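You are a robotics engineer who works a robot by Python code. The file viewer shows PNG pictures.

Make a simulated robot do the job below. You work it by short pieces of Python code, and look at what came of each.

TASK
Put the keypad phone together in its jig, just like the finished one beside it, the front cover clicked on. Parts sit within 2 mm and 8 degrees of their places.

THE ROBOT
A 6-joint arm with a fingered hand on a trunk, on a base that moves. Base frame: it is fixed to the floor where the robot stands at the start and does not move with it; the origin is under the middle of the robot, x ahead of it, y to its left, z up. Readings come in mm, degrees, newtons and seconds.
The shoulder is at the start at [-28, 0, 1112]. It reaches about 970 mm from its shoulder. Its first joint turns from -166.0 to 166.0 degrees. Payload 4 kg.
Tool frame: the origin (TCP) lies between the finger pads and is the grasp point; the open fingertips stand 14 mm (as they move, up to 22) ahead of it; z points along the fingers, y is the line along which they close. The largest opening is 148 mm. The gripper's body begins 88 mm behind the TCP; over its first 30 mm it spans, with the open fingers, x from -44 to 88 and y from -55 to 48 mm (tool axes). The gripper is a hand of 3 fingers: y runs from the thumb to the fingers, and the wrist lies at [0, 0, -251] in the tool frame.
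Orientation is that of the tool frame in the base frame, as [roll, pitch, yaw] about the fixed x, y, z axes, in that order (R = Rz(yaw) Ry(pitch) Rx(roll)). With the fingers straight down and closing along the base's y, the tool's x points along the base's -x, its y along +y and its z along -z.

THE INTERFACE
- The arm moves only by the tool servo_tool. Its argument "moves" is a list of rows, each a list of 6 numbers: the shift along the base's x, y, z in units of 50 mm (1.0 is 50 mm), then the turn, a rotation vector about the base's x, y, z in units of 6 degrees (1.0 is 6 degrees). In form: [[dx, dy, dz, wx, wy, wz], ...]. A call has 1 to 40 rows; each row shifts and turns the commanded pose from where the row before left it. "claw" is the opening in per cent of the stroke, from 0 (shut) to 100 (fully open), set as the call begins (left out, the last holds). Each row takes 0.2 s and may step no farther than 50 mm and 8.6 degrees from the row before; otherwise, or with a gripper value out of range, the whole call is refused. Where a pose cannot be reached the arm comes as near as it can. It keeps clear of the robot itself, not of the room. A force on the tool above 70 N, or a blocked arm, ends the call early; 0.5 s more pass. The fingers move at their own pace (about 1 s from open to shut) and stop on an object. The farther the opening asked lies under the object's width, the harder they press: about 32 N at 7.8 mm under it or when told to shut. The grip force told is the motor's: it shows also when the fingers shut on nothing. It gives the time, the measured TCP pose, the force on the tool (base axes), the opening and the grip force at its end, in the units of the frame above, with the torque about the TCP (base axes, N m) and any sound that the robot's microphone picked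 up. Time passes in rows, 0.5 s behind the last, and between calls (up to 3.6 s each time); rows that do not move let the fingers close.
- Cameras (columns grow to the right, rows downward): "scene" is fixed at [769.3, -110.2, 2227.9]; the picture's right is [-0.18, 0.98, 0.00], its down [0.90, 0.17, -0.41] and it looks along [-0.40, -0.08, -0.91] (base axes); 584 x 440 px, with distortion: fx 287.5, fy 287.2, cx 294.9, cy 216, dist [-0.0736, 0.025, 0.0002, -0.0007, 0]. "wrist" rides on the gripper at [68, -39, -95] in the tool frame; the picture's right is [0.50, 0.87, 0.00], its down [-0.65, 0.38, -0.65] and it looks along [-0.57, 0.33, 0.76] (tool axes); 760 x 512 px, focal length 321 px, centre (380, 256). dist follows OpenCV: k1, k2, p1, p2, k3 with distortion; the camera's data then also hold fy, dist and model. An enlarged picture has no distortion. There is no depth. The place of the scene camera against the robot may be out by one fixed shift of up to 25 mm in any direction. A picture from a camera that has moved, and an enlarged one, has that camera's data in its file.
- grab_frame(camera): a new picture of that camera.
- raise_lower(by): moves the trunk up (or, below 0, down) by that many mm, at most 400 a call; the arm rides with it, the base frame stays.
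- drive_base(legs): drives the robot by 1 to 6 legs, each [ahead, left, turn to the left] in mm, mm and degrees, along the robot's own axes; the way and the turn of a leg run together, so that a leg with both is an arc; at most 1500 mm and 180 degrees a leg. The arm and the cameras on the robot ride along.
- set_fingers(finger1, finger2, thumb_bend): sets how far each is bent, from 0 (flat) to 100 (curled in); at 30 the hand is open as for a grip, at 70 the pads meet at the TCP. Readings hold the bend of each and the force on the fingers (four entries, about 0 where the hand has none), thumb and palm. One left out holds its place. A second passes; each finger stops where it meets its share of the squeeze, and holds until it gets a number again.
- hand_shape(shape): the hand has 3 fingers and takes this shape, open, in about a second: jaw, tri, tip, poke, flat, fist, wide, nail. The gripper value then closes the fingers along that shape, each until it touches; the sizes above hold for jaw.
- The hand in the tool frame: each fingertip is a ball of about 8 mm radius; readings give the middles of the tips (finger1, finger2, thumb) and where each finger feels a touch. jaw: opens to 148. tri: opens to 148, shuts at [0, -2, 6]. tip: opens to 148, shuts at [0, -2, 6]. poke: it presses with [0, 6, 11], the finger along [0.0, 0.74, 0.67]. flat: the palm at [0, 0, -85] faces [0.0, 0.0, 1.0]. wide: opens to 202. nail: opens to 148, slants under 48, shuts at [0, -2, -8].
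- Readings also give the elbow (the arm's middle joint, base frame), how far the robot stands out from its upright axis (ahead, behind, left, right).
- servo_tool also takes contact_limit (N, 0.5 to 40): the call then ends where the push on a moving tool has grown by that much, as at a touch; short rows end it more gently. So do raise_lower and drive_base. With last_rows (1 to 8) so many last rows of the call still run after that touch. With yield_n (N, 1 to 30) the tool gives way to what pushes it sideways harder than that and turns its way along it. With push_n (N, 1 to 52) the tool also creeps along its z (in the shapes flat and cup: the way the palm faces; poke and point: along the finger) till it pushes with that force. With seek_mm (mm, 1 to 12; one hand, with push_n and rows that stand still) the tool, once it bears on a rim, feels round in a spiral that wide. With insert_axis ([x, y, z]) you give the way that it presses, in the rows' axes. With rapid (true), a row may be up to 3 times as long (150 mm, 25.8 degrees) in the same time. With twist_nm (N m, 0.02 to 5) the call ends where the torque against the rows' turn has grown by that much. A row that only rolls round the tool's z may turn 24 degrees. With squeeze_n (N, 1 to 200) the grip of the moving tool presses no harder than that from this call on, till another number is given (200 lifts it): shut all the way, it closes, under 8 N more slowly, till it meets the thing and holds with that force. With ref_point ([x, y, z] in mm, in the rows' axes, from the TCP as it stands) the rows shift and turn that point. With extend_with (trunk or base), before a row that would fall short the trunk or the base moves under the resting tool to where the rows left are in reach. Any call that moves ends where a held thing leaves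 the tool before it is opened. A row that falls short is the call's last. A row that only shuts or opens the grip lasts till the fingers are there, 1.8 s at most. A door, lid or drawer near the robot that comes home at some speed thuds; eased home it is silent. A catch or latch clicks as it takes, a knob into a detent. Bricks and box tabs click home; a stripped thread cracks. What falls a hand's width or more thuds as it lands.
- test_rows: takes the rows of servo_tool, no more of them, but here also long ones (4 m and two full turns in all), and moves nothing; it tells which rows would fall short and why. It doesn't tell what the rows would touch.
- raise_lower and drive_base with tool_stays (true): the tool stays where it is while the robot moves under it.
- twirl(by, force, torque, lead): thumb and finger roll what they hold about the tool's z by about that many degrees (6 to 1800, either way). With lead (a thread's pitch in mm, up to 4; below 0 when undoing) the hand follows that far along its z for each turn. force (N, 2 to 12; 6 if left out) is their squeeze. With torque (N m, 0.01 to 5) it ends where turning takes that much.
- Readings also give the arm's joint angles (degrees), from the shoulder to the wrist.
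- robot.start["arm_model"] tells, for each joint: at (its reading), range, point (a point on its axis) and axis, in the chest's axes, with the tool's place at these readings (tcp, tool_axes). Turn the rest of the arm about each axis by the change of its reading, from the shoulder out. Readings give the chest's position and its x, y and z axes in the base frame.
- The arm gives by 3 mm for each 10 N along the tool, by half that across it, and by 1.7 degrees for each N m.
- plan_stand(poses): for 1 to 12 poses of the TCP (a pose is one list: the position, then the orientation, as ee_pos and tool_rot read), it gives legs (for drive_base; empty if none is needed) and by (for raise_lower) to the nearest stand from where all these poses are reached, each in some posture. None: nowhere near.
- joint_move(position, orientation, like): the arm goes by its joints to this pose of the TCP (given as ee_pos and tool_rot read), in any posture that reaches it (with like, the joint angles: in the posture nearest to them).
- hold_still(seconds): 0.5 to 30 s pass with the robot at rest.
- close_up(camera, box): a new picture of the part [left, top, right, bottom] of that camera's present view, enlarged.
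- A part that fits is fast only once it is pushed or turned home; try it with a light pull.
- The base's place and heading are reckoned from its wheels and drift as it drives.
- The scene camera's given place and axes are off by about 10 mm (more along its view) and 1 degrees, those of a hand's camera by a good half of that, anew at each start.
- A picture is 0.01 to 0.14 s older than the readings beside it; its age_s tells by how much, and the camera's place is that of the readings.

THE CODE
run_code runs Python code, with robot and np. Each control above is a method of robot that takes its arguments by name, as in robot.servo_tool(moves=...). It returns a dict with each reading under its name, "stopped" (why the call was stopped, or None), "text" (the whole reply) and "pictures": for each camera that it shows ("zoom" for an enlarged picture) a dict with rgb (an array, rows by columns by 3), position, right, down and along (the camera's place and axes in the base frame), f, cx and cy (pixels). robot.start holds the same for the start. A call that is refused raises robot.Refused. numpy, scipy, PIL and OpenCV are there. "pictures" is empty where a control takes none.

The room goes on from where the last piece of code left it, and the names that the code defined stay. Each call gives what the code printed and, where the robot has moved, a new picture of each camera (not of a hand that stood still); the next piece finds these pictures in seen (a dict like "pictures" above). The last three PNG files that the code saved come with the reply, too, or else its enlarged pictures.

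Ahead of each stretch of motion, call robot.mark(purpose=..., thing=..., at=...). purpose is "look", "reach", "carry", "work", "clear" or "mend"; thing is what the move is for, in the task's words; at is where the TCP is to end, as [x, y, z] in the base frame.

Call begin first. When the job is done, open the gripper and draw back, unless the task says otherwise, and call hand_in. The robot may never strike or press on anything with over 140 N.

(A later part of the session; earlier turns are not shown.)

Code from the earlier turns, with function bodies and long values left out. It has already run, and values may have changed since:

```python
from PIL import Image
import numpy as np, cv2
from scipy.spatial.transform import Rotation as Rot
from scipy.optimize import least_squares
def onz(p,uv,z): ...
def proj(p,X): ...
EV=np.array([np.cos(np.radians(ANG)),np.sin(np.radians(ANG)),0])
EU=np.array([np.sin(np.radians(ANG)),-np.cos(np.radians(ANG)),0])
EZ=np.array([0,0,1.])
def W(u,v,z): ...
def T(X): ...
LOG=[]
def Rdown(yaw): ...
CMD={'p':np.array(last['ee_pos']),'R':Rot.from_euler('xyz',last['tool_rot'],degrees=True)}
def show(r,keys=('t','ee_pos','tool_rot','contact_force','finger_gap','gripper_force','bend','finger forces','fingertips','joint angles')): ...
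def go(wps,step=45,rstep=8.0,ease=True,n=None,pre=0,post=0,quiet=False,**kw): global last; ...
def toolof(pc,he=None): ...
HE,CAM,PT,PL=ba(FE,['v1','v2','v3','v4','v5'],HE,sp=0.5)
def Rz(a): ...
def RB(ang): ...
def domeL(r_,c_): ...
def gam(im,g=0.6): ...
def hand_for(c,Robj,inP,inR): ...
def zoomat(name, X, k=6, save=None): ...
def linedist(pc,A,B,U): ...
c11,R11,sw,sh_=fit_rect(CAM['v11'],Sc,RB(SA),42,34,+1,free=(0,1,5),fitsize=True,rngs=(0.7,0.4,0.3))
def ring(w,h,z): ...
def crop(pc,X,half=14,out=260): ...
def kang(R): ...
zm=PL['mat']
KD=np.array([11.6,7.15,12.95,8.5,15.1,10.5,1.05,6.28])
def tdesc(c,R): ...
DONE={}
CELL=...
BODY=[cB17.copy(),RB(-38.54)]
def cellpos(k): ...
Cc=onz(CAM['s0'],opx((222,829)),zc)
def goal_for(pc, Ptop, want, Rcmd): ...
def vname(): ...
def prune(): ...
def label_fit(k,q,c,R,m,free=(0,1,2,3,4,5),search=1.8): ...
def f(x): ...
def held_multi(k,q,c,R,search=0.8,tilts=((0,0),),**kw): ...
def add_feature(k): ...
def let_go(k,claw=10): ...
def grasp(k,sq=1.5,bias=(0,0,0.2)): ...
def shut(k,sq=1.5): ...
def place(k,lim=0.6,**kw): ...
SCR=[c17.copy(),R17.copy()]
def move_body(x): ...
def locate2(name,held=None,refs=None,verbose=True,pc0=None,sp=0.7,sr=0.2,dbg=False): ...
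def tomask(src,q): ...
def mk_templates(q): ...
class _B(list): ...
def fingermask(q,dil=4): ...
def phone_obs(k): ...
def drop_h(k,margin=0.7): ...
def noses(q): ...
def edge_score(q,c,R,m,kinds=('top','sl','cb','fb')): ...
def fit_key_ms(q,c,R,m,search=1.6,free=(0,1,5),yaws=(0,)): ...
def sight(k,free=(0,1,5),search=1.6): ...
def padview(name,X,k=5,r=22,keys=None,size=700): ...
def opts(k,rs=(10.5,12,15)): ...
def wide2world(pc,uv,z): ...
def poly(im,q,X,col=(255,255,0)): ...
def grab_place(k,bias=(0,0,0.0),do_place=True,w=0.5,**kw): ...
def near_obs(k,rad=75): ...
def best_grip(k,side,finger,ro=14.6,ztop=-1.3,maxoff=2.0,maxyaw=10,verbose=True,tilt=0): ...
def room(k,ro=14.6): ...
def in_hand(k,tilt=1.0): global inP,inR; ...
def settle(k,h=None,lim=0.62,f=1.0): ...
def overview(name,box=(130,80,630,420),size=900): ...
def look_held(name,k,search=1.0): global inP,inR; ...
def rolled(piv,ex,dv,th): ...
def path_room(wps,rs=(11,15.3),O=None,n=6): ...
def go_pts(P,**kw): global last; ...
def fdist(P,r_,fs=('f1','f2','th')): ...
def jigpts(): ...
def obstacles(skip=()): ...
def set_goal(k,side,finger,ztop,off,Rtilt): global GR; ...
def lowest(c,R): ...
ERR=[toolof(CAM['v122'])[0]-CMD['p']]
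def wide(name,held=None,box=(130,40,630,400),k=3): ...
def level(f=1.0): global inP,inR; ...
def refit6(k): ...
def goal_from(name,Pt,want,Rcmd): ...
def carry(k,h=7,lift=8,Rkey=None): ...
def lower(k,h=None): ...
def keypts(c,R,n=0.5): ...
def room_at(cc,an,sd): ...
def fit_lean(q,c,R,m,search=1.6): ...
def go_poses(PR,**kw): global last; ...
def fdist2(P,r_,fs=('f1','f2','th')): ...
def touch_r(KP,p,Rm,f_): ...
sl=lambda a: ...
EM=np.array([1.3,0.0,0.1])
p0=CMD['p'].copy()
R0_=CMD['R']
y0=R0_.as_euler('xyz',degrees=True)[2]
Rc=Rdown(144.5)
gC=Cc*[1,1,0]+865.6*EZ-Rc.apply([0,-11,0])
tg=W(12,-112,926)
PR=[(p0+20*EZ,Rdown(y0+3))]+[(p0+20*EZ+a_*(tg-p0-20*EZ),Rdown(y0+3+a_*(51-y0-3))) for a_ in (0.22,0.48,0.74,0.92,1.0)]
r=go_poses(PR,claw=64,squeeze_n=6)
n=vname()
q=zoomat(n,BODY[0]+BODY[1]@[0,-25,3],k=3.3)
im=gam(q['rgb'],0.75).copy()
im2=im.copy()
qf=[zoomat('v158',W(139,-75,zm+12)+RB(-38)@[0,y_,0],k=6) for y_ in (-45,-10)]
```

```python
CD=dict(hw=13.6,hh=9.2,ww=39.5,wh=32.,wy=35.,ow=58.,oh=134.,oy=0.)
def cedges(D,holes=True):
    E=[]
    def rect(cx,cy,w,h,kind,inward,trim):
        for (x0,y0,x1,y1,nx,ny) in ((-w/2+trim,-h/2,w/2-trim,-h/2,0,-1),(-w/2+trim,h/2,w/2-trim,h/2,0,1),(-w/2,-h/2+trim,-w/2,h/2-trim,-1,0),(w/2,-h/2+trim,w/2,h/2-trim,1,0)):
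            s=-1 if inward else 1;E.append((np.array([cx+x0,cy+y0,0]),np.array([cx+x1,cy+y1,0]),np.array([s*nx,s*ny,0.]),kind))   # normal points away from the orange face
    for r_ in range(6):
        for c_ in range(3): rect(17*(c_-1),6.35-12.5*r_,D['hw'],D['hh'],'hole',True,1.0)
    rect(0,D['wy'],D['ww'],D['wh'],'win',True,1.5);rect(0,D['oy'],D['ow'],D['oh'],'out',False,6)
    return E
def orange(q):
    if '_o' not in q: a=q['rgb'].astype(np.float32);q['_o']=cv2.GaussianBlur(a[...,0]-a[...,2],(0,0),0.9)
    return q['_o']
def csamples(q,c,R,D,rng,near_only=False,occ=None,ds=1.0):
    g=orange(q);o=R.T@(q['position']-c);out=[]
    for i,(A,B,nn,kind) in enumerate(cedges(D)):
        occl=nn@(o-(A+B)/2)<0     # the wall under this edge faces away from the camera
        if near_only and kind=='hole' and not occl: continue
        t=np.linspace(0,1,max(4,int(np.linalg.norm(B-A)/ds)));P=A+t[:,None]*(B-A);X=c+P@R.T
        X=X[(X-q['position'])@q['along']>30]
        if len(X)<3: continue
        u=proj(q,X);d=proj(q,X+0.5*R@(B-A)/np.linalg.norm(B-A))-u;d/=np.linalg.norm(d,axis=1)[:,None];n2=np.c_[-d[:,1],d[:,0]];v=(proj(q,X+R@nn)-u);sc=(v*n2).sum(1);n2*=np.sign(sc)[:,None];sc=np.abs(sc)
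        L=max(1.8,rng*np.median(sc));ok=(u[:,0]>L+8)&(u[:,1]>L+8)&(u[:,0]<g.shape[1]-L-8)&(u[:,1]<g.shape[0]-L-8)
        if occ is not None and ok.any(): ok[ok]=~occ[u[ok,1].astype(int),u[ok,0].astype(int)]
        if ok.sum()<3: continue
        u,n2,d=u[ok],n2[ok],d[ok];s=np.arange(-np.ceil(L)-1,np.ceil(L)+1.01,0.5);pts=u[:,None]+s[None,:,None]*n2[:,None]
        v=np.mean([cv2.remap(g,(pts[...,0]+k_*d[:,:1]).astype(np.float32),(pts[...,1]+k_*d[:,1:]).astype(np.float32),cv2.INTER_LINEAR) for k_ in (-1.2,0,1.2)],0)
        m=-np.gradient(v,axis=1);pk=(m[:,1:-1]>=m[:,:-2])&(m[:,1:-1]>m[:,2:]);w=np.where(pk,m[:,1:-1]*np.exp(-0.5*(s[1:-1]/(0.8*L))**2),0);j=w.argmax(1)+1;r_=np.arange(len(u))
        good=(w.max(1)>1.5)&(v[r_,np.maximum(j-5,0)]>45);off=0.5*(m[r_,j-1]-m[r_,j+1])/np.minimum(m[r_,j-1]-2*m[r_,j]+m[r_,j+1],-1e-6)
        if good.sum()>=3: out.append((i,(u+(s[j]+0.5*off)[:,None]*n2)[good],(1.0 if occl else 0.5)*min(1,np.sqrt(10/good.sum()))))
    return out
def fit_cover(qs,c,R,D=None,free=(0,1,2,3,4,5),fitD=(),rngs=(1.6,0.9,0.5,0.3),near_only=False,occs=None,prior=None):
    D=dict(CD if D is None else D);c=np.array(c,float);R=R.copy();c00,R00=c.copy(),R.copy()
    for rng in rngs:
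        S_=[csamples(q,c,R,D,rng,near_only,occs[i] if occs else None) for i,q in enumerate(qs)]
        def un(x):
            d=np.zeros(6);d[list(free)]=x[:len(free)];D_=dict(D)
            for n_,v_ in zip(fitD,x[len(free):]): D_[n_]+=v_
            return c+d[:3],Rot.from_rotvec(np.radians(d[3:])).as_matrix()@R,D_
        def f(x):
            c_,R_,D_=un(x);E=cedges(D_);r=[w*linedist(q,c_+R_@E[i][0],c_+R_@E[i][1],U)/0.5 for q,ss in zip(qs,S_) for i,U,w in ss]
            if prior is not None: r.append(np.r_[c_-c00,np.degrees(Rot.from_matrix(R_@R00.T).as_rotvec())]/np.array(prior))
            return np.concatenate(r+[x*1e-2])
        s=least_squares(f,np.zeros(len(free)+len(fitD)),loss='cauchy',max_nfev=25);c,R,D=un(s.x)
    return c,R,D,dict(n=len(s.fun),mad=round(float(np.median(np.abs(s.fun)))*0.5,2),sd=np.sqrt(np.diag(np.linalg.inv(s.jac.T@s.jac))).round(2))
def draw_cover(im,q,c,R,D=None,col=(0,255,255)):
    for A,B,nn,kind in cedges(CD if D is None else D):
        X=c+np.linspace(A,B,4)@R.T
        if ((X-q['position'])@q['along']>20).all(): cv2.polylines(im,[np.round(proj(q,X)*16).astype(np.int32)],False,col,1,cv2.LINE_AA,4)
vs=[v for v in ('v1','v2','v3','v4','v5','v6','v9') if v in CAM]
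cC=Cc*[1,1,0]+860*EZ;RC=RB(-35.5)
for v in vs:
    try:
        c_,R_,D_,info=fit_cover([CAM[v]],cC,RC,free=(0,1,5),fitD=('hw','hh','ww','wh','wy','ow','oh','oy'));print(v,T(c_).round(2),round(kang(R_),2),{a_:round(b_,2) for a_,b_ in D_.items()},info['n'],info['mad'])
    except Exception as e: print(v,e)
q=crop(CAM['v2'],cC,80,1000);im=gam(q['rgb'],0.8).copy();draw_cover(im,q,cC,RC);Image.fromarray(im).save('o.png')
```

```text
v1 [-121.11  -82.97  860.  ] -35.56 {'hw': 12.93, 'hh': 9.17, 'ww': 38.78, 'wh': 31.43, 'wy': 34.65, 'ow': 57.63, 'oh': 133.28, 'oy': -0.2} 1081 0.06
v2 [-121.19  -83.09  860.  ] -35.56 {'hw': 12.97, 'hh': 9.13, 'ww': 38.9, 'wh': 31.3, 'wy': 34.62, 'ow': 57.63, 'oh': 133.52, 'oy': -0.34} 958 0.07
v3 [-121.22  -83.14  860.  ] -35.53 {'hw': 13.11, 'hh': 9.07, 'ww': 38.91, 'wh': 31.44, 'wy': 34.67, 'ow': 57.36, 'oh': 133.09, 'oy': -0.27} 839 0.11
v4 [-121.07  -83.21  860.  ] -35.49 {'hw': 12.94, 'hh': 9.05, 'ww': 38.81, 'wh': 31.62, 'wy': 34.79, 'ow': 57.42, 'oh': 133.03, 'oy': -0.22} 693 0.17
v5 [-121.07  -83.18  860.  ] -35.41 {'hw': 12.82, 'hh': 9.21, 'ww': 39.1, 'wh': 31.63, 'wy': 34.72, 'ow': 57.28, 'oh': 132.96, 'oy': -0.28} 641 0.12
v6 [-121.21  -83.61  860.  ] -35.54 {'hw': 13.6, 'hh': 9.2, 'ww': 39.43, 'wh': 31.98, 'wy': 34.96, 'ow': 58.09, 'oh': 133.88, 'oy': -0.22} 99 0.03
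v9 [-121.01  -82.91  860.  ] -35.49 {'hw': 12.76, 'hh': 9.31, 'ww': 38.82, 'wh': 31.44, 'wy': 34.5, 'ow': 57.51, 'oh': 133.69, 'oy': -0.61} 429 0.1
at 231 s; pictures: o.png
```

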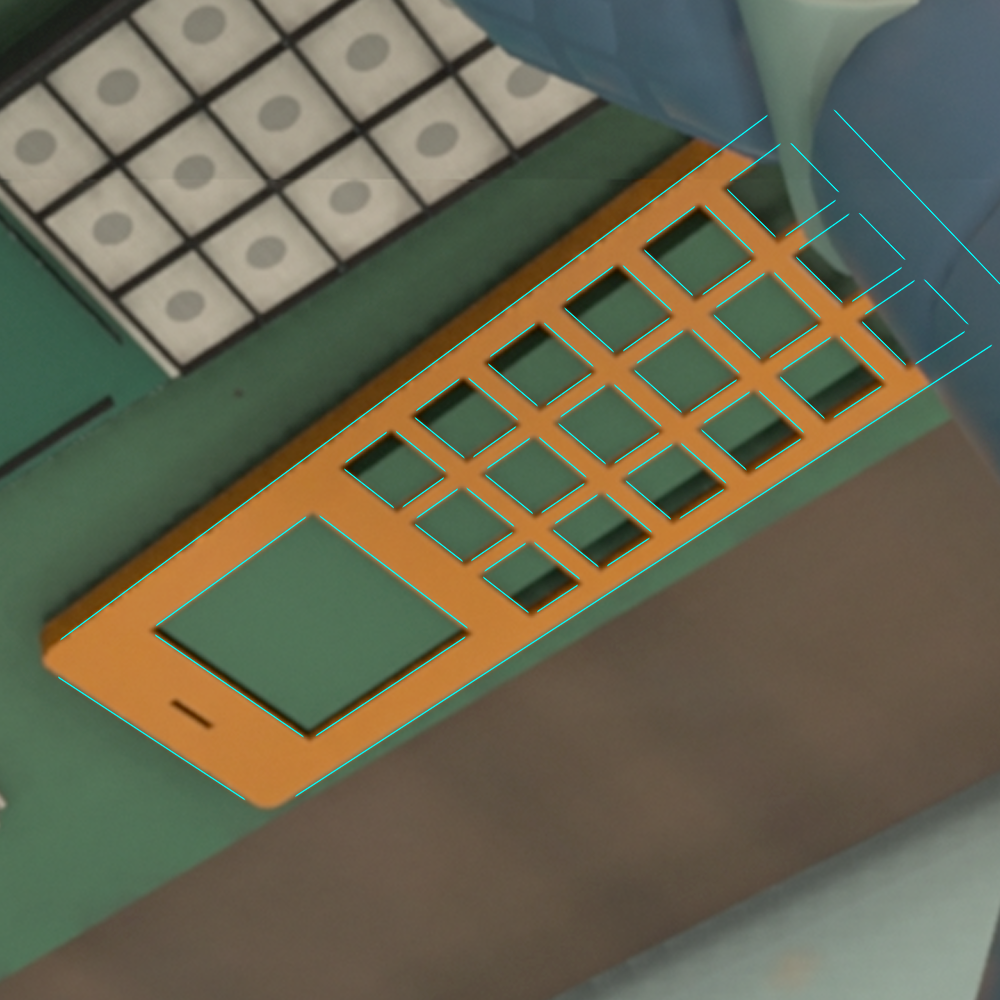

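```python
CD.update(hw=13.2,hh=9.15,ww=39.,wh=31.5,wy=34.7,ow=57.5,oh=133.3,oy=-0.25)
# rough start from the '*' and 'BACK' key tops of the finished phone
A=onz(qf[0],(315,146),zm+14.3);B=onz(qf[1],(440,872),zm+14.3);la,lb=domeL(*CELL['*']),domeL(*CELL['BACK'])
an=np.degrees(np.arctan2(*(B-A)[1::-1])-np.arctan2(*(lb-la)[1::-1]));RF=Rz(an);cF=(A+B)/2-RF@(la+lb)/2;print(T(cF),kang(RF),np.linalg.norm(B-A),np.linalg.norm(lb-la))
tops={}
for kk in CELL:
    X=cF+RF@domeL(*CELL[kk])
    for qk in qf:
        u=proj(qk,X)
        if 70<u[0]<690 and 70<u[1]<442 and kk not in tops:
            (c1,R1),n1,_,_=label_fit(kk,qk,X-KD[7]*EZ,RF,np.zeros(qk['rgb'].shape[:2],bool),search=1.5);tops[kk]=(c1+KD[7]*EZ,n1)
good=[kk for kk in tops if tops[kk][1]>0.7];P=np.array([tops[kk][0][:2] for kk in good]);Lc=np.array([domeL(*CELL[kk])[:2] for kk in good])
M=cv2.estimateAffinePartial2D((Lc).astype(np.float32),(P-P.mean(0)).astype(np.float32),method=cv2.LMEDS)[0];print(len(good),'scale',np.hypot(M[0,0],M[1,0]));RF=Rz(np.degrees(np.arctan2(M[1,0],M[0,0])));cF=np.r_[P.mean(0)-RF[:2,:2]@Lc.mean(0),zm+14.3]
for dz in (2.2,2.8,3.4):
    c_,R_,D_,info=fit_cover(qf,cF-dz*EZ,RF,free=(2,),near_only=True,rngs=(0.8,0.5,0.3));print(dz,'keys stand above cover by',(cF-c_)[2],info)
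    c2,R2,D2,info=fit_cover(qf,cF-dz*EZ,RF,free=(2,),fitD=('hw','hh','ow','oh'),near_only=True,rngs=(0.8,0.5,0.3));print('   ',(cF-c2)[2],{a_:round(b_,2) for a_,b_ in D2.items()},info)
im=gam(qf[0]['rgb'],0.8).copy();draw_cover(im,qf[0],c_,R_)
for kk in good: poly(im,qf[0],cF+RF@domeL(*CELL[kk])+ring(KD[0],KD[1],0)@RF.T)
Image.fromarray(cv2.resize(im,None,fx=1.7,fy=1.7,interpolation=cv2.INTER_CUBIC)).save('o.png')
```

```text
[224.61 -43.61 864.95] -64.75232768675123 227.64609979779127 71.14949051117654
code198:13: RuntimeWarning: Mean of empty slice.
  M=cv2.estimateAffinePartial2D((Lc).astype(np.float32),(P-P.mean(0)).astype(np.float32),method=cv2.LMEDS)[0];print(len(good),'scale',np.hypot(M[0,0],M[1,0]));RF=Rz(np.degrees(np.arctan2(M[1,0],M[0,0])));cF=np.r_[P.mean(0)-RF[:2,:2]@Lc.mean(0),zm+14.3]
numpy/_core/_methods.py:144: RuntimeWarning: invalid value encountered in scalar divide
  ret = ret.dtype.type(ret / rcount)
Traceback (most recent call last):
  File "code198", line 13, in <module>
    M=cv2.estimateAffinePartial2D((Lc).astype(np.float32),(P-P.mean(0)).astype(np.float32),method=cv2.LMEDS)[0];print(len(good),'scale',np.hypot(M[0,0],M[1,0]));RF=Rz(np.degrees(np.arctan2(M[1,0],M[0,0])));cF=np.r_[P.mean(0)-RF[:2,:2]@Lc.mean(0),zm+14.3]
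      ~~~~~~~~~~~~~~~~~~~~~~~~~~~^^^^^^^^^^^^^^^^^^^^^^^^^^^^^^^^^^^^^^^^^^^^^^^^^^^^^^^^^^^^^^^^^^^^^^^^^^^
cv2.error: OpenCV(4.12.0) /io/opencv/modules/calib3d/src/ptsetreg.cpp:1108: error: (-215:Assertion failed) count >= 0 && to.checkVector(2) == count in function 'estimateAffinePartial2D'
at 231 s; pictures: none, as the robot has not moved
```

```python
A=onz(qf[0],(315,146),zm+14.3);B=onz(qf[1],(440,872-512),zm+14.3)
an=np.degrees(np.arctan2(*(B-A)[1::-1])-np.arctan2(*(lb-la)[1::-1]));RF=Rz(an);cF=(A+B)/2-RF@(la+lb)/2;print(T(cF),kang(RF),np.linalg.norm(B-A),np.linalg.norm(lb-la))
tops={}
for kk in CELL:
    X=cF+RF@domeL(*CELL[kk])
    for qk in qf:
        u=proj(qk,X)
        if 70<u[0]<690 and 70<u[1]<442 and kk not in tops:
            (c1,R1),n1,_,_=label_fit(kk,qk,X-KD[7]*EZ,RF,np.zeros(qk['rgb'].shape[:2],bool),search=1.5);tops[kk]=(c1+KD[7]*EZ,n1)
good=[kk for kk in tops if tops[kk][1]>0.7];P=np.array([tops[kk][0][:2] for kk in good]);Lc=np.array([domeL(*CELL[kk])[:2] for kk in good])
M=cv2.estimateAffinePartial2D((Lc).astype(np.float32),(P-P.mean(0)).astype(np.float32),method=cv2.LMEDS)[0];print(len(good),'scale',np.hypot(M[0,0],M[1,0]));RF=Rz(np.degrees(np.arctan2(M[1,0],M[0,0])));cF=np.r_[P.mean(0)-RF[:2,:2]@Lc.mean(0),zm+14.3]
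for dz in (2.2,2.8,3.4):
    c_,R_,D_,info=fit_cover(qf,cF-dz*EZ,RF,free=(2,),near_only=True,rngs=(0.8,0.5,0.3));print(dz,'keys stand above cover by',(cF-c_)[2],info)
    c2,R2,D2,info=fit_cover(qf,cF-dz*EZ,RF,free=(2,),fitD=('hw','hh','ow','oh'),near_only=True,rngs=(0.8,0.5,0.3));print('   ',(cF-c2)[2],{a_:round(b_,2) for a_,b_ in D2.items()},info)
im=gam(qf[0]['rgb'],0.8).copy();draw_cover(im,qf[0],c_,R_)
for kk in good: poly(im,qf[0],cF+RF@domeL(*CELL[kk])+ring(KD[0],KD[1],0)@RF.T)
Image.fromarray(cv2.resize(im,None,fx=1.7,fy=1.7,interpolation=cv2.INTER_CUBIC)).save('o.png');print(T(cF),kang(RF))
```

```text
[136.65 -76.64 864.95] -37.034283402107754 70.91589846976875 71.14949051117654
11 scale 0.9998253246813561
2.2 keys stand above cover by 2.8003234246508555 {'n': 933, 'mad': 0.2, 'sd': array([0.01])}
    2.599672292713194 {'hw': 13.66, 'hh': 9.39, 'ww': 39.0, 'wh': 31.5, 'wy': 34.7, 'ow': 57.2, 'oh': 133.24, 'oy': -0.25} {'n': 936, 'mad': 0.16, 'sd': array([0.02, 0.05, 0.01, 0.06, 0.07])}
2.8 keys stand above cover by 2.7999345616073015 {'n': 932, 'mad': 0.2, 'sd': array([0.01])}
    2.6789496290587067 {'hw': 13.48, 'hh': 9.35, 'ww': 39.0, 'wh': 31.5, 'wy': 34.7, 'ow': 57.46, 'oh': 133.23, 'oy': -0.25} {'n': 945, 'mad': 0.18, 'sd': array([0.02, 0.05, 0.01, 0.06, 0.07])}
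3.4 keys stand above cover by 2.799827450761768 {'n': 933, 'mad': 0.2, 'sd': array([0.01])}
    2.679766998867194 {'hw': 13.47, 'hh': 9.35, 'ww': 39.0, 'wh': 31.5, 'wy': 34.7, 'ow': 57.46, 'oh': 133.23, 'oy': -0.25} {'n': 943, 'mad': 0.18, 'sd': array([0.02, 0.05, 0.01, 0.06, 0.07])}
[137.89 -76.73 864.95] -37.834965156430336
at 231 s; pictures: o.png
```

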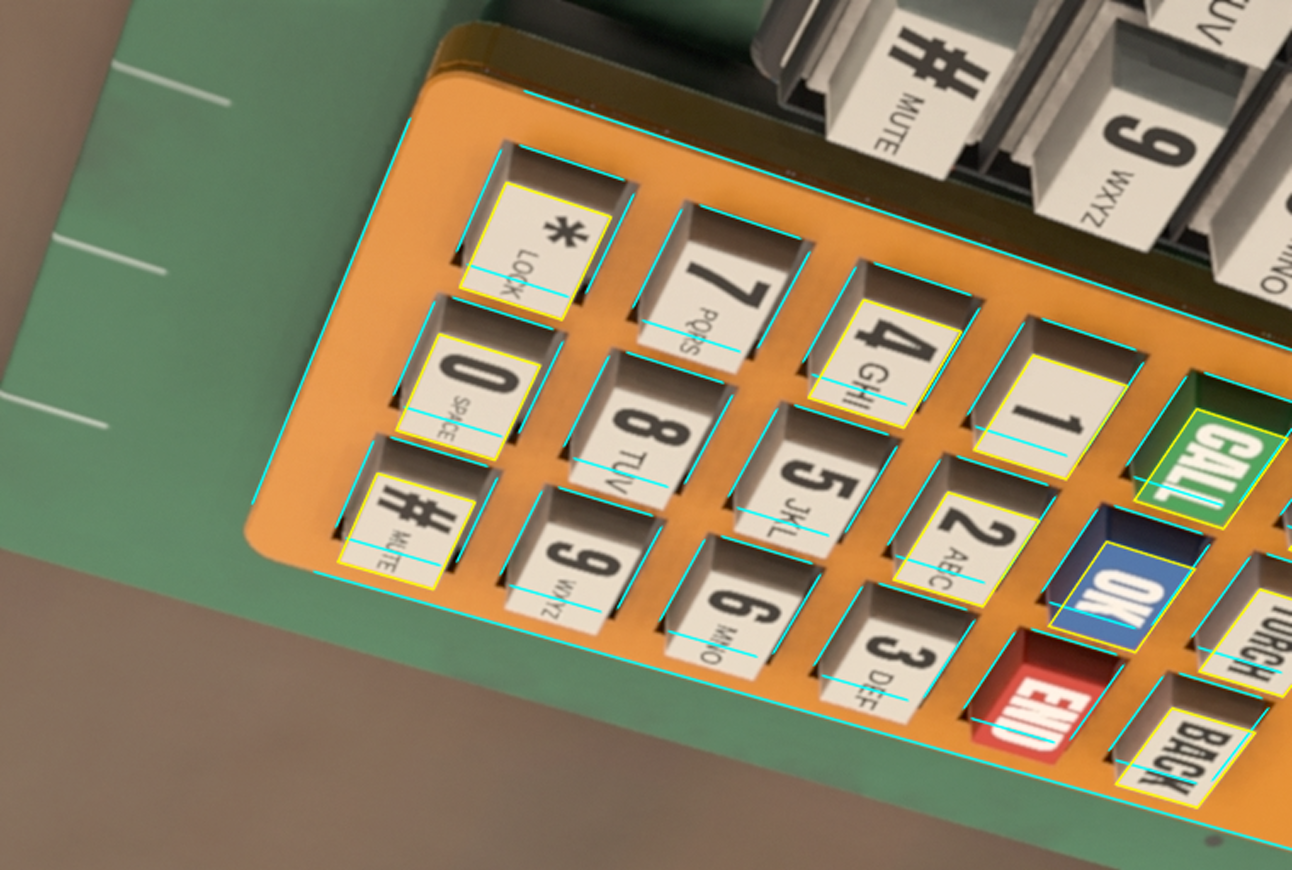

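```python
CD.update(hw=13.4,hh=9.25)
cC=W(-121.15,-83.1,860);RC=RB(-35.53);gC=cC*[1,1,0]+865.6*EZ-Rc.apply([0,-11,0]);pre=gC+16*EZ-0.7*ERR[0]
p0=CMD['p'].copy()
wps=[(p0+0.55*(pre-p0)*[1,1,0.25],Rdown(108)),(pre+[0,0,12]+0.08*(p0-pre)*[1,1,0],Rdown(139)),(pre,Rc)]
r=go(wps,step=30)
n=vname();prune();pc=wide(n,None,box=(100,20,660,460))
c_,R_,D_,info=fit_cover([pc],cC,RC,free=(0,1,5),fitD=('hw','hh','ww','wh','wy','ow','oh','oy'));print(T(c_).round(2),round(kang(R_),2),{a_:round(b_,2) for a_,b_ in D_.items()},info)
c6,R6,_,info=fit_cover([pc],c_,R_,D_,rngs=(0.5,0.3));print(tdesc(c6,R6),info)
p,Rt=toolof(pc);print('cover in tool',Rt.T@(c_-p))
im=gam(pc['rgb'],0.8).copy();draw_cover(im,pc,c_,R_,D_);Image.fromarray(im).save('o.png')
```

```text
stopped: None | T [-132.53  -83.85  882.2 ] | t: 234.4 | ee_pos: [758.6, 75.6, 882.2] | tool_rot: [-179.8, -0.1, 144.7] | contact_force: [0.0, 0.1, -0.1] | finger_gap: 94.0 | gripper_force: 0.0 | bend: [45.0, 45.0, 45.0] | finger forces: [0.0, 0.0, 0.1, 0.0, 0.0, 0.1] | fingertips: [[47.7, 26.7, 6.5], [-48.3, 27.1, 4.8], [0.2, -55.1, 6.1]] | joint angles: [6.0, 26.5, 0.0, 111.3, 1.4, 34.2, -61.5]
  cmd-meas [ 0.35  0.28 -0.33]
v159 5 marks (0 body, 0 screen) 1 objs; px err 0.14 tool-cmd [ 0.89  1.07 -0.68] rot [ 0.22  0.1  -0.11] body moved 
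[-121.49  -83.15  860.  ] -35.56 {'hw': 13.61, 'hh': 9.24, 'ww': 39.42, 'wh': 31.73, 'wy': 34.72, 'ow': 57.19, 'oh': 132.99, 'oy': -0.29} {'n': 1072, 'mad': 0.12, 'sd': array([0.01, 0.01, 0.01, 0.02, 0.02, 0.05, 0.08, 0.04, 0.03, 0.05, 0.03])}
[-121.55  -83.07  859.75] normal [-0. -0.  1.] tilt 0.2 xaxis [1.   0.07 0.  ] {'n': 1074, 'mad': 0.14, 'sd': array([0.01, 0.01, 0.02, 0.04, 0.04, 0.01])}
cover in tool [  1.16 -10.49  21.21]
at 234 s; pictures: scene, wrist, o.png
```

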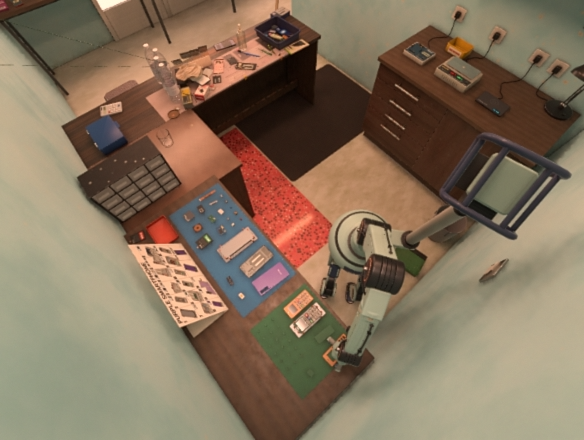

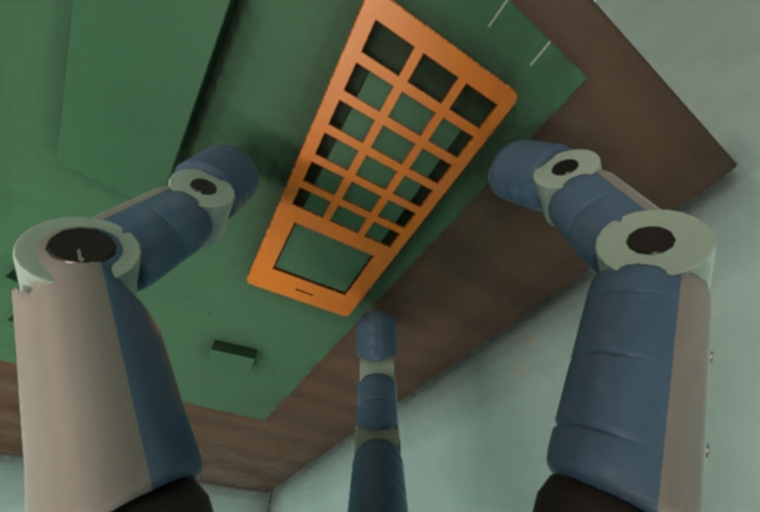

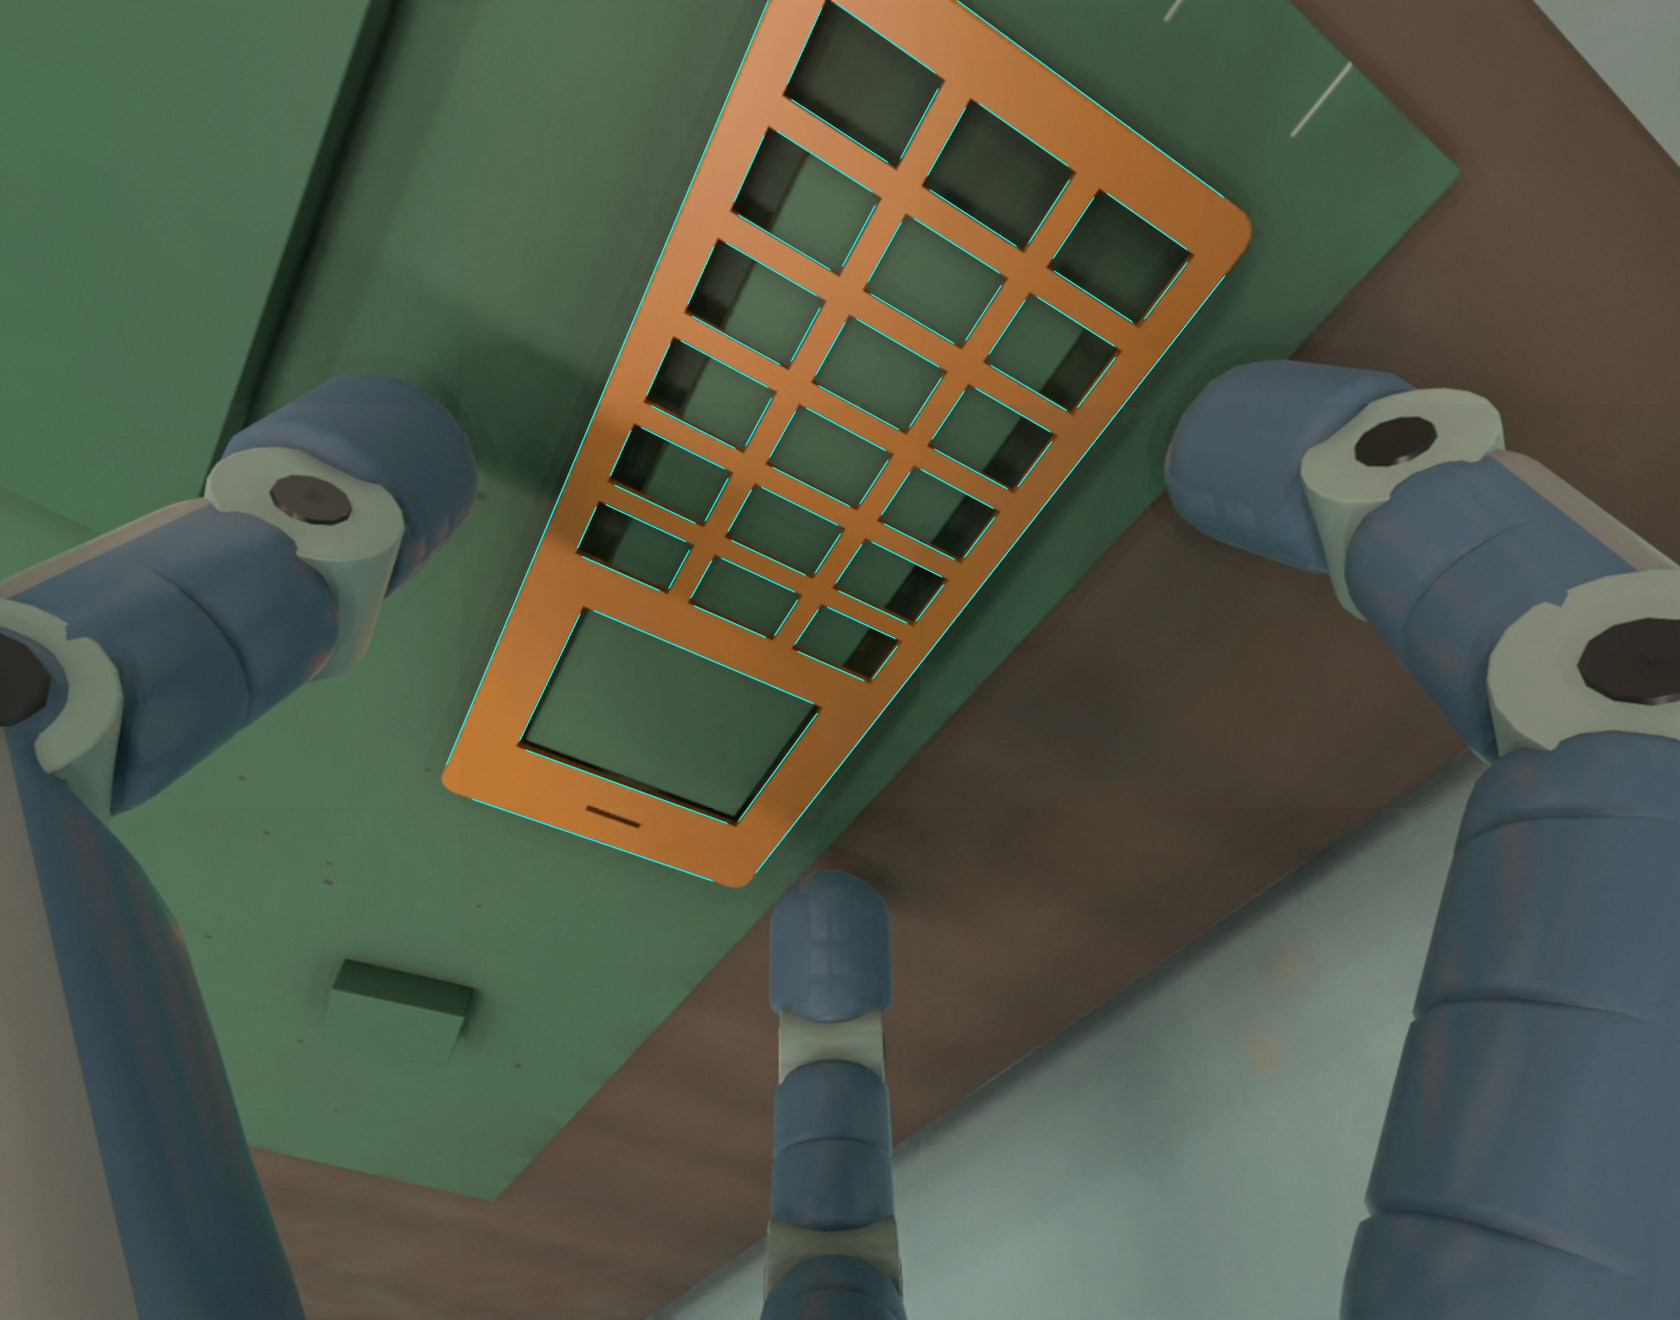

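```python
CD.update(hw=13.6,hh=9.24,ww=39.42,wh=31.73,wy=34.72,ow=57.2,oh=133.0,oy=-0.29);cC,RC=c_,R_
tg=goal_for(pc,cC,[0,-11,5.5],Rc);dz=(CMD['p']-tg)[2]
r=go_pts([tg+0.68*dz*EZ,tg+0.38*dz*EZ,tg+0.12*dz*EZ,tg],contact_limit=4,squeeze_n=6)
if not r['stopped'] and max(r['finger forces'])<1:
    r=robot.set_fingers(finger1=54,finger2=54,thumb_bend=50.5);last=r;show(r)
def see_cover(c0,R0,rngs=(2.0,1.0,0.5,0.3),box=(100,0,660,440),**kw):
    n=vname();prune();pc=wide(n,None,box=box);c_,R_,_,info=fit_cover([pc],c0,R0,free=(0,1,5),rngs=rngs[:2],**kw);c_,R_,_,info=fit_cover([pc],c_,R_,rngs=rngs[1:],**kw)
    p,Rt=toolof(pc);print('cover',tdesc(c_,R_),'axis',round(kang(R_),2),info['n'],info['mad'],'| in tool',Rt.T@(c_-p),np.degrees((Rt.T@R_)[:2,2]))
    im=gam(pc['rgb'],0.8).copy();draw_cover(im,pc,c_,R_);return pc,c_,R_,im
pc,c_,R_,im=see_cover(cC,RC);Image.fromarray(im).save('o.png')
```

```text
stopped: None | T [-132.44  -85.07  866.9 ] | t: 235.7 | contact_force: [0.4, 0.3, 0.5] | finger_gap: 94.0 | finger forces: [0.0, 0.5, 0.0, 0.1, 0.1, 0.1]
  >> touch: [-, [-47.9, 29.9, 14.7], -]
stopped: None | T [-132.23  -85.16  867.2 ] | t: 236.8 | ee_pos: [757.4, 76.2, 867.2] | tool_rot: [-179.9, -0.1, 144.5] | contact_force: [0.3, 0.1, 0.5] | finger_gap: 65.0 | gripper_force: 4.1 | bend: [49.0, 47.0, 50.0] | finger forces: [2.6, 2.2, 0.0, 0.0, 3.4, 0.1] | fingertips: [[40.4, 24.2, 5.8], [-43.3, 26.3, 6.0], [0.3, -45.2, 6.6]] | joint angles: [6.0, 28.1, 0.0, 111.6, 1.6, 32.2, -61.4]
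  >> touch: [[39.7, 20.0, 7.9], [-44.6, 20.8, 8.8], [-0.2, -38.6, 6.1]]
v160 5 marks (0 body, 0 screen) 0 objs; px err 0.14 tool-cmd [1.43 1.39 0.57] rot [ 0.11 -0.01 -0.01] body moved 
cover [-121.94  -82.49  859.78] normal [-0.01 -0.    1.  ] tilt 0.4 xaxis [1.   0.09 0.01] axis -34.43 1076 0.15 | in tool [ -0.43 -10.03   6.96] [0.22 0.32]
at 237 s; pictures: scene, wrist, o.png
```

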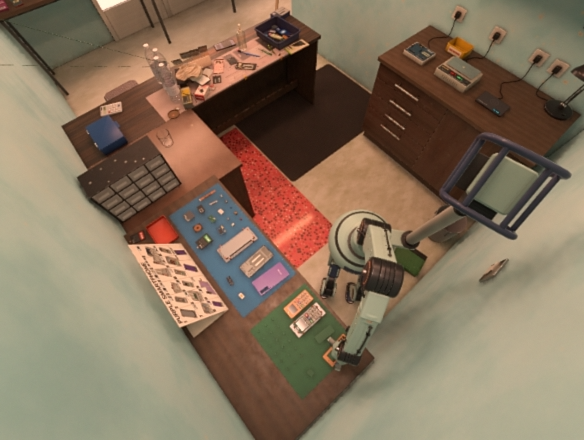

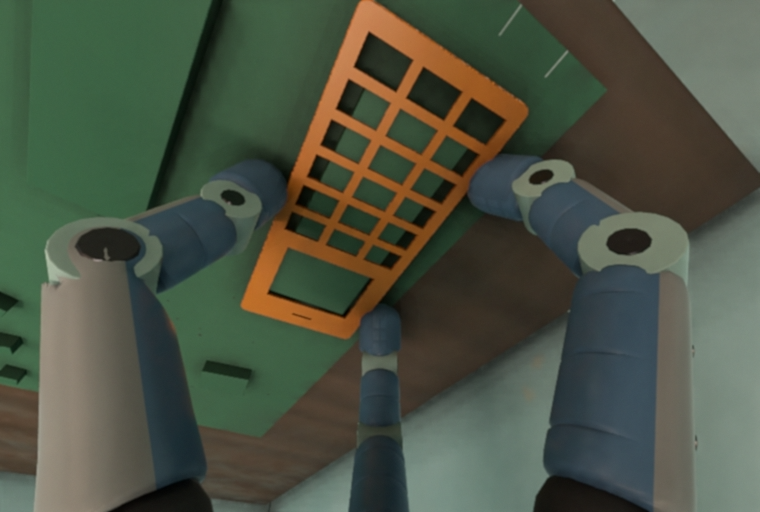

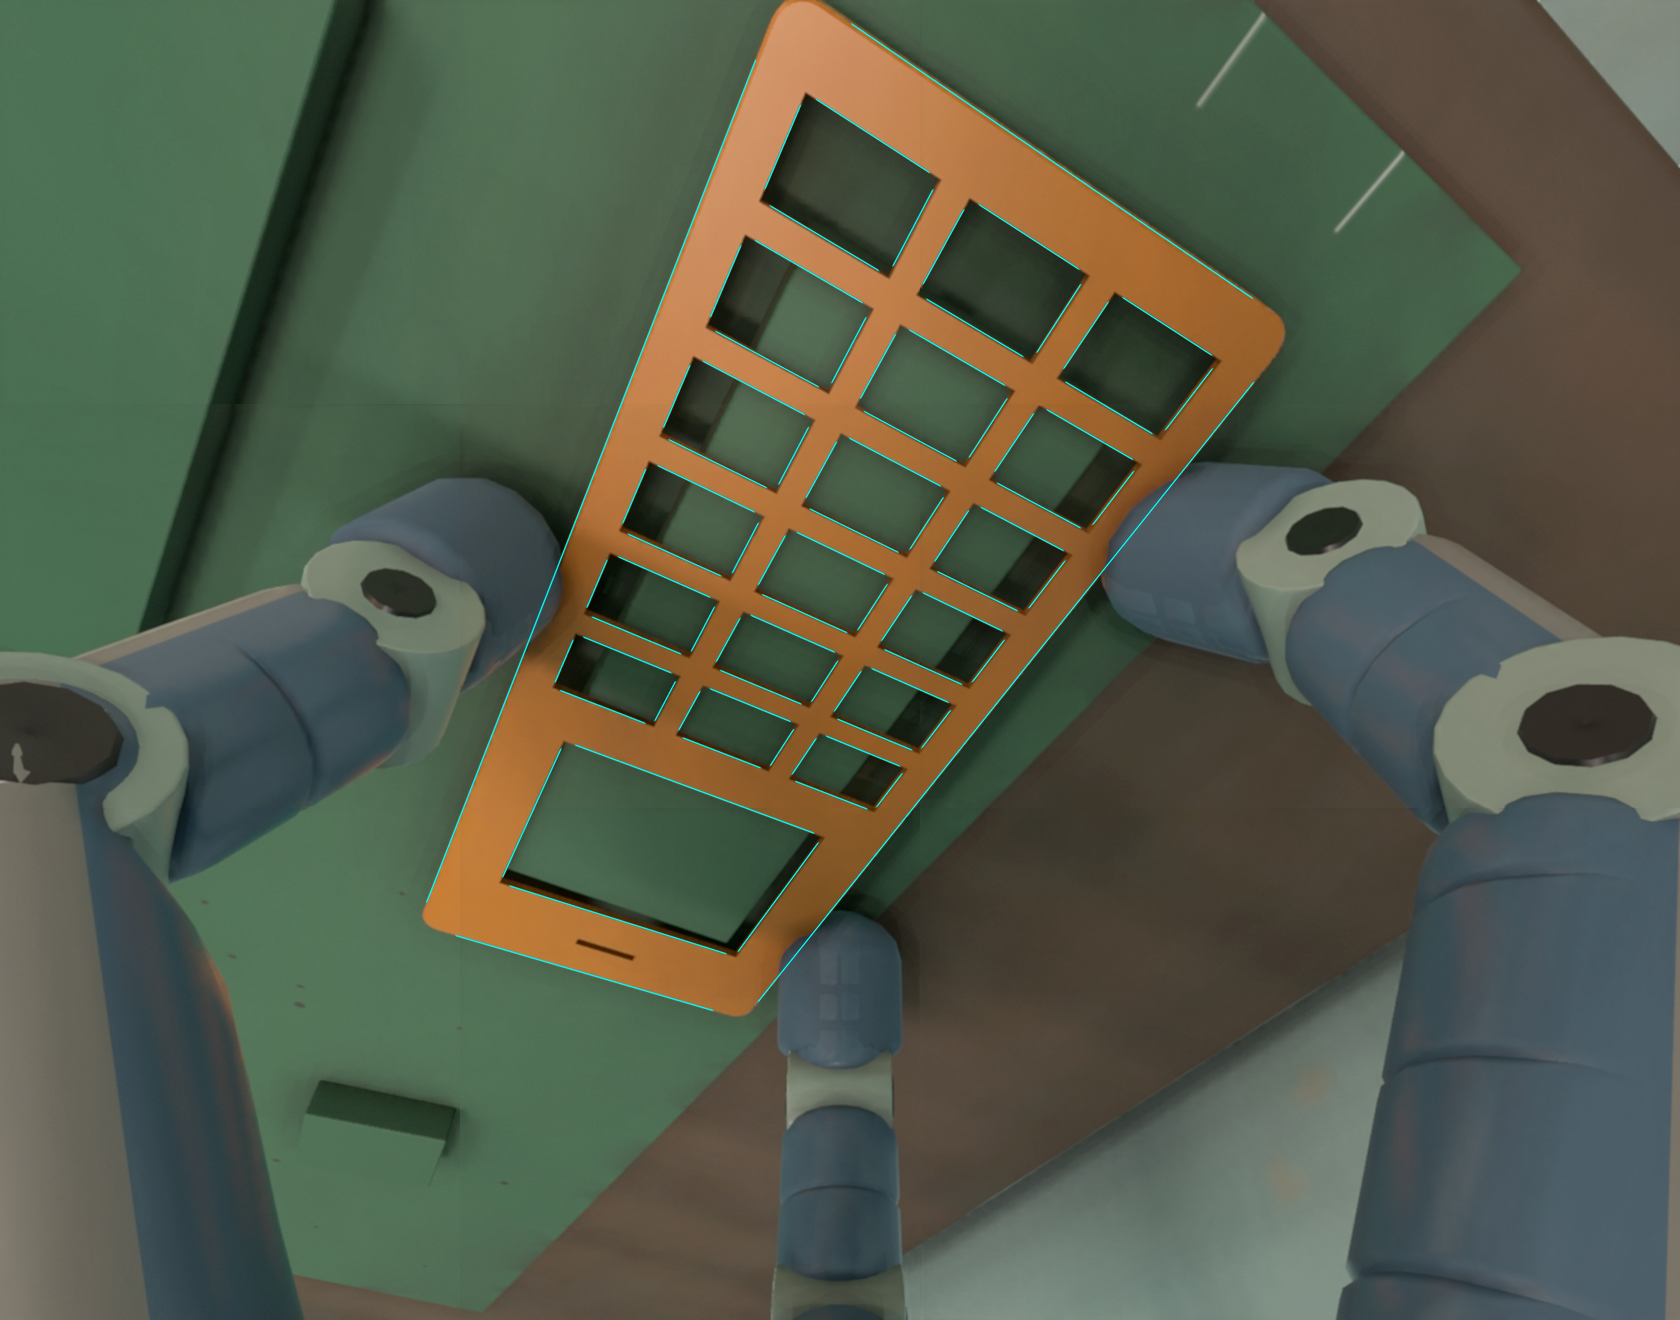

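```python
p,Rt=toolof(pc);inP=Rt.T@(c_-p);inR=Rt.T@R_
ZH=3.6   # cover top above the dome level when home
pT,RT=hand_for(BODY[0]+ZH*EZ,BODY[1],inP,inR);RT=Rdown(RT.as_euler('xyz',degrees=True)[2]);pT=BODY[0]+ZH*EZ-RT.apply(inP);print(T(pT),RT.as_euler('xyz',degrees=True))
robot.mark(purpose='carry',thing='front cover',at=list(pT))
p0=CMD['p'].copy();hv=pT+8*EZ-EM@np.array([EU,EV,EZ]);d=(hv-p0)*[1,1,0]
z=lambda P_,h:np.r_[P_[:2],h]
wps=[(p0+9*EZ,CMD['R']),(z(p0+0.08*d,892),CMD['R']),(z(p0+0.32*d,909),CMD['R']),(z(p0+0.9*d,911),RT),(z(hv,906),RT),(hv,RT)]
r=go(wps,step=20)
if not r['stopped']:
    pc,c_,R_,im=see_cover(CMD['p']+ERR[0]+RT.apply(inP),RT.as_matrix()@inR)
    print('off body',BODY[1].T@(c_-BODY[0])-[0,0,ZH],kang(R_)-kang(BODY[1]));Image.fromarray(im).save('o.png')
```

```text
[ 48.59 -65.09 888.95] [180.    0.  140.3]
stopped: None | T [ 48.22 -65.1  897.  ] | t: 239.6 | ee_pos: [658.1, -75.8, 897.0] | tool_rot: [179.9, -0.5, 140.4] | contact_force: [0.5, 0.6, -0.3] | finger_gap: 65.5 | gripper_force: 3.5 | bend: [49.0, 47.0, 50.0] | finger forces: [1.8, 1.5, 0.1, 0.1, 3.3, 0.0] | fingertips: [[39.9, 24.6, 6.2], [-43.3, 26.3, 6.0], [0.3, -45.2, 6.6]] | joint angles: [29.3, 20.4, 0.0, 121.5, 7.9, 31.6, -85.9]
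  >> touch: [[39.9, 17.8, 6.1], [-42.9, 19.4, 6.6], [0.4, -39.0, 5.4]]
  cmd-meas [ 0.6   0.71 -0.15]
v161 17 marks (7 body, 2 screen) 10 objs; px err 0.23 tool-cmd [1.18 0.67 0.25] rot [0.42 0.21 0.06] body moved [-0.19  0.05  0.07]
cover [ 58.38 -64.2  890.06] normal [-0.01  0.    1.  ] tilt 0.6 xaxis [1.   0.01 0.01] axis -38.76 1077 0.25 | in tool [-0.29 -9.9   7.05] [0.45 0.6 ]
off body [-0.05  0.44  8.06] -0.19717715604370767
at 240 s; pictures: scene, wrist, o.png
```

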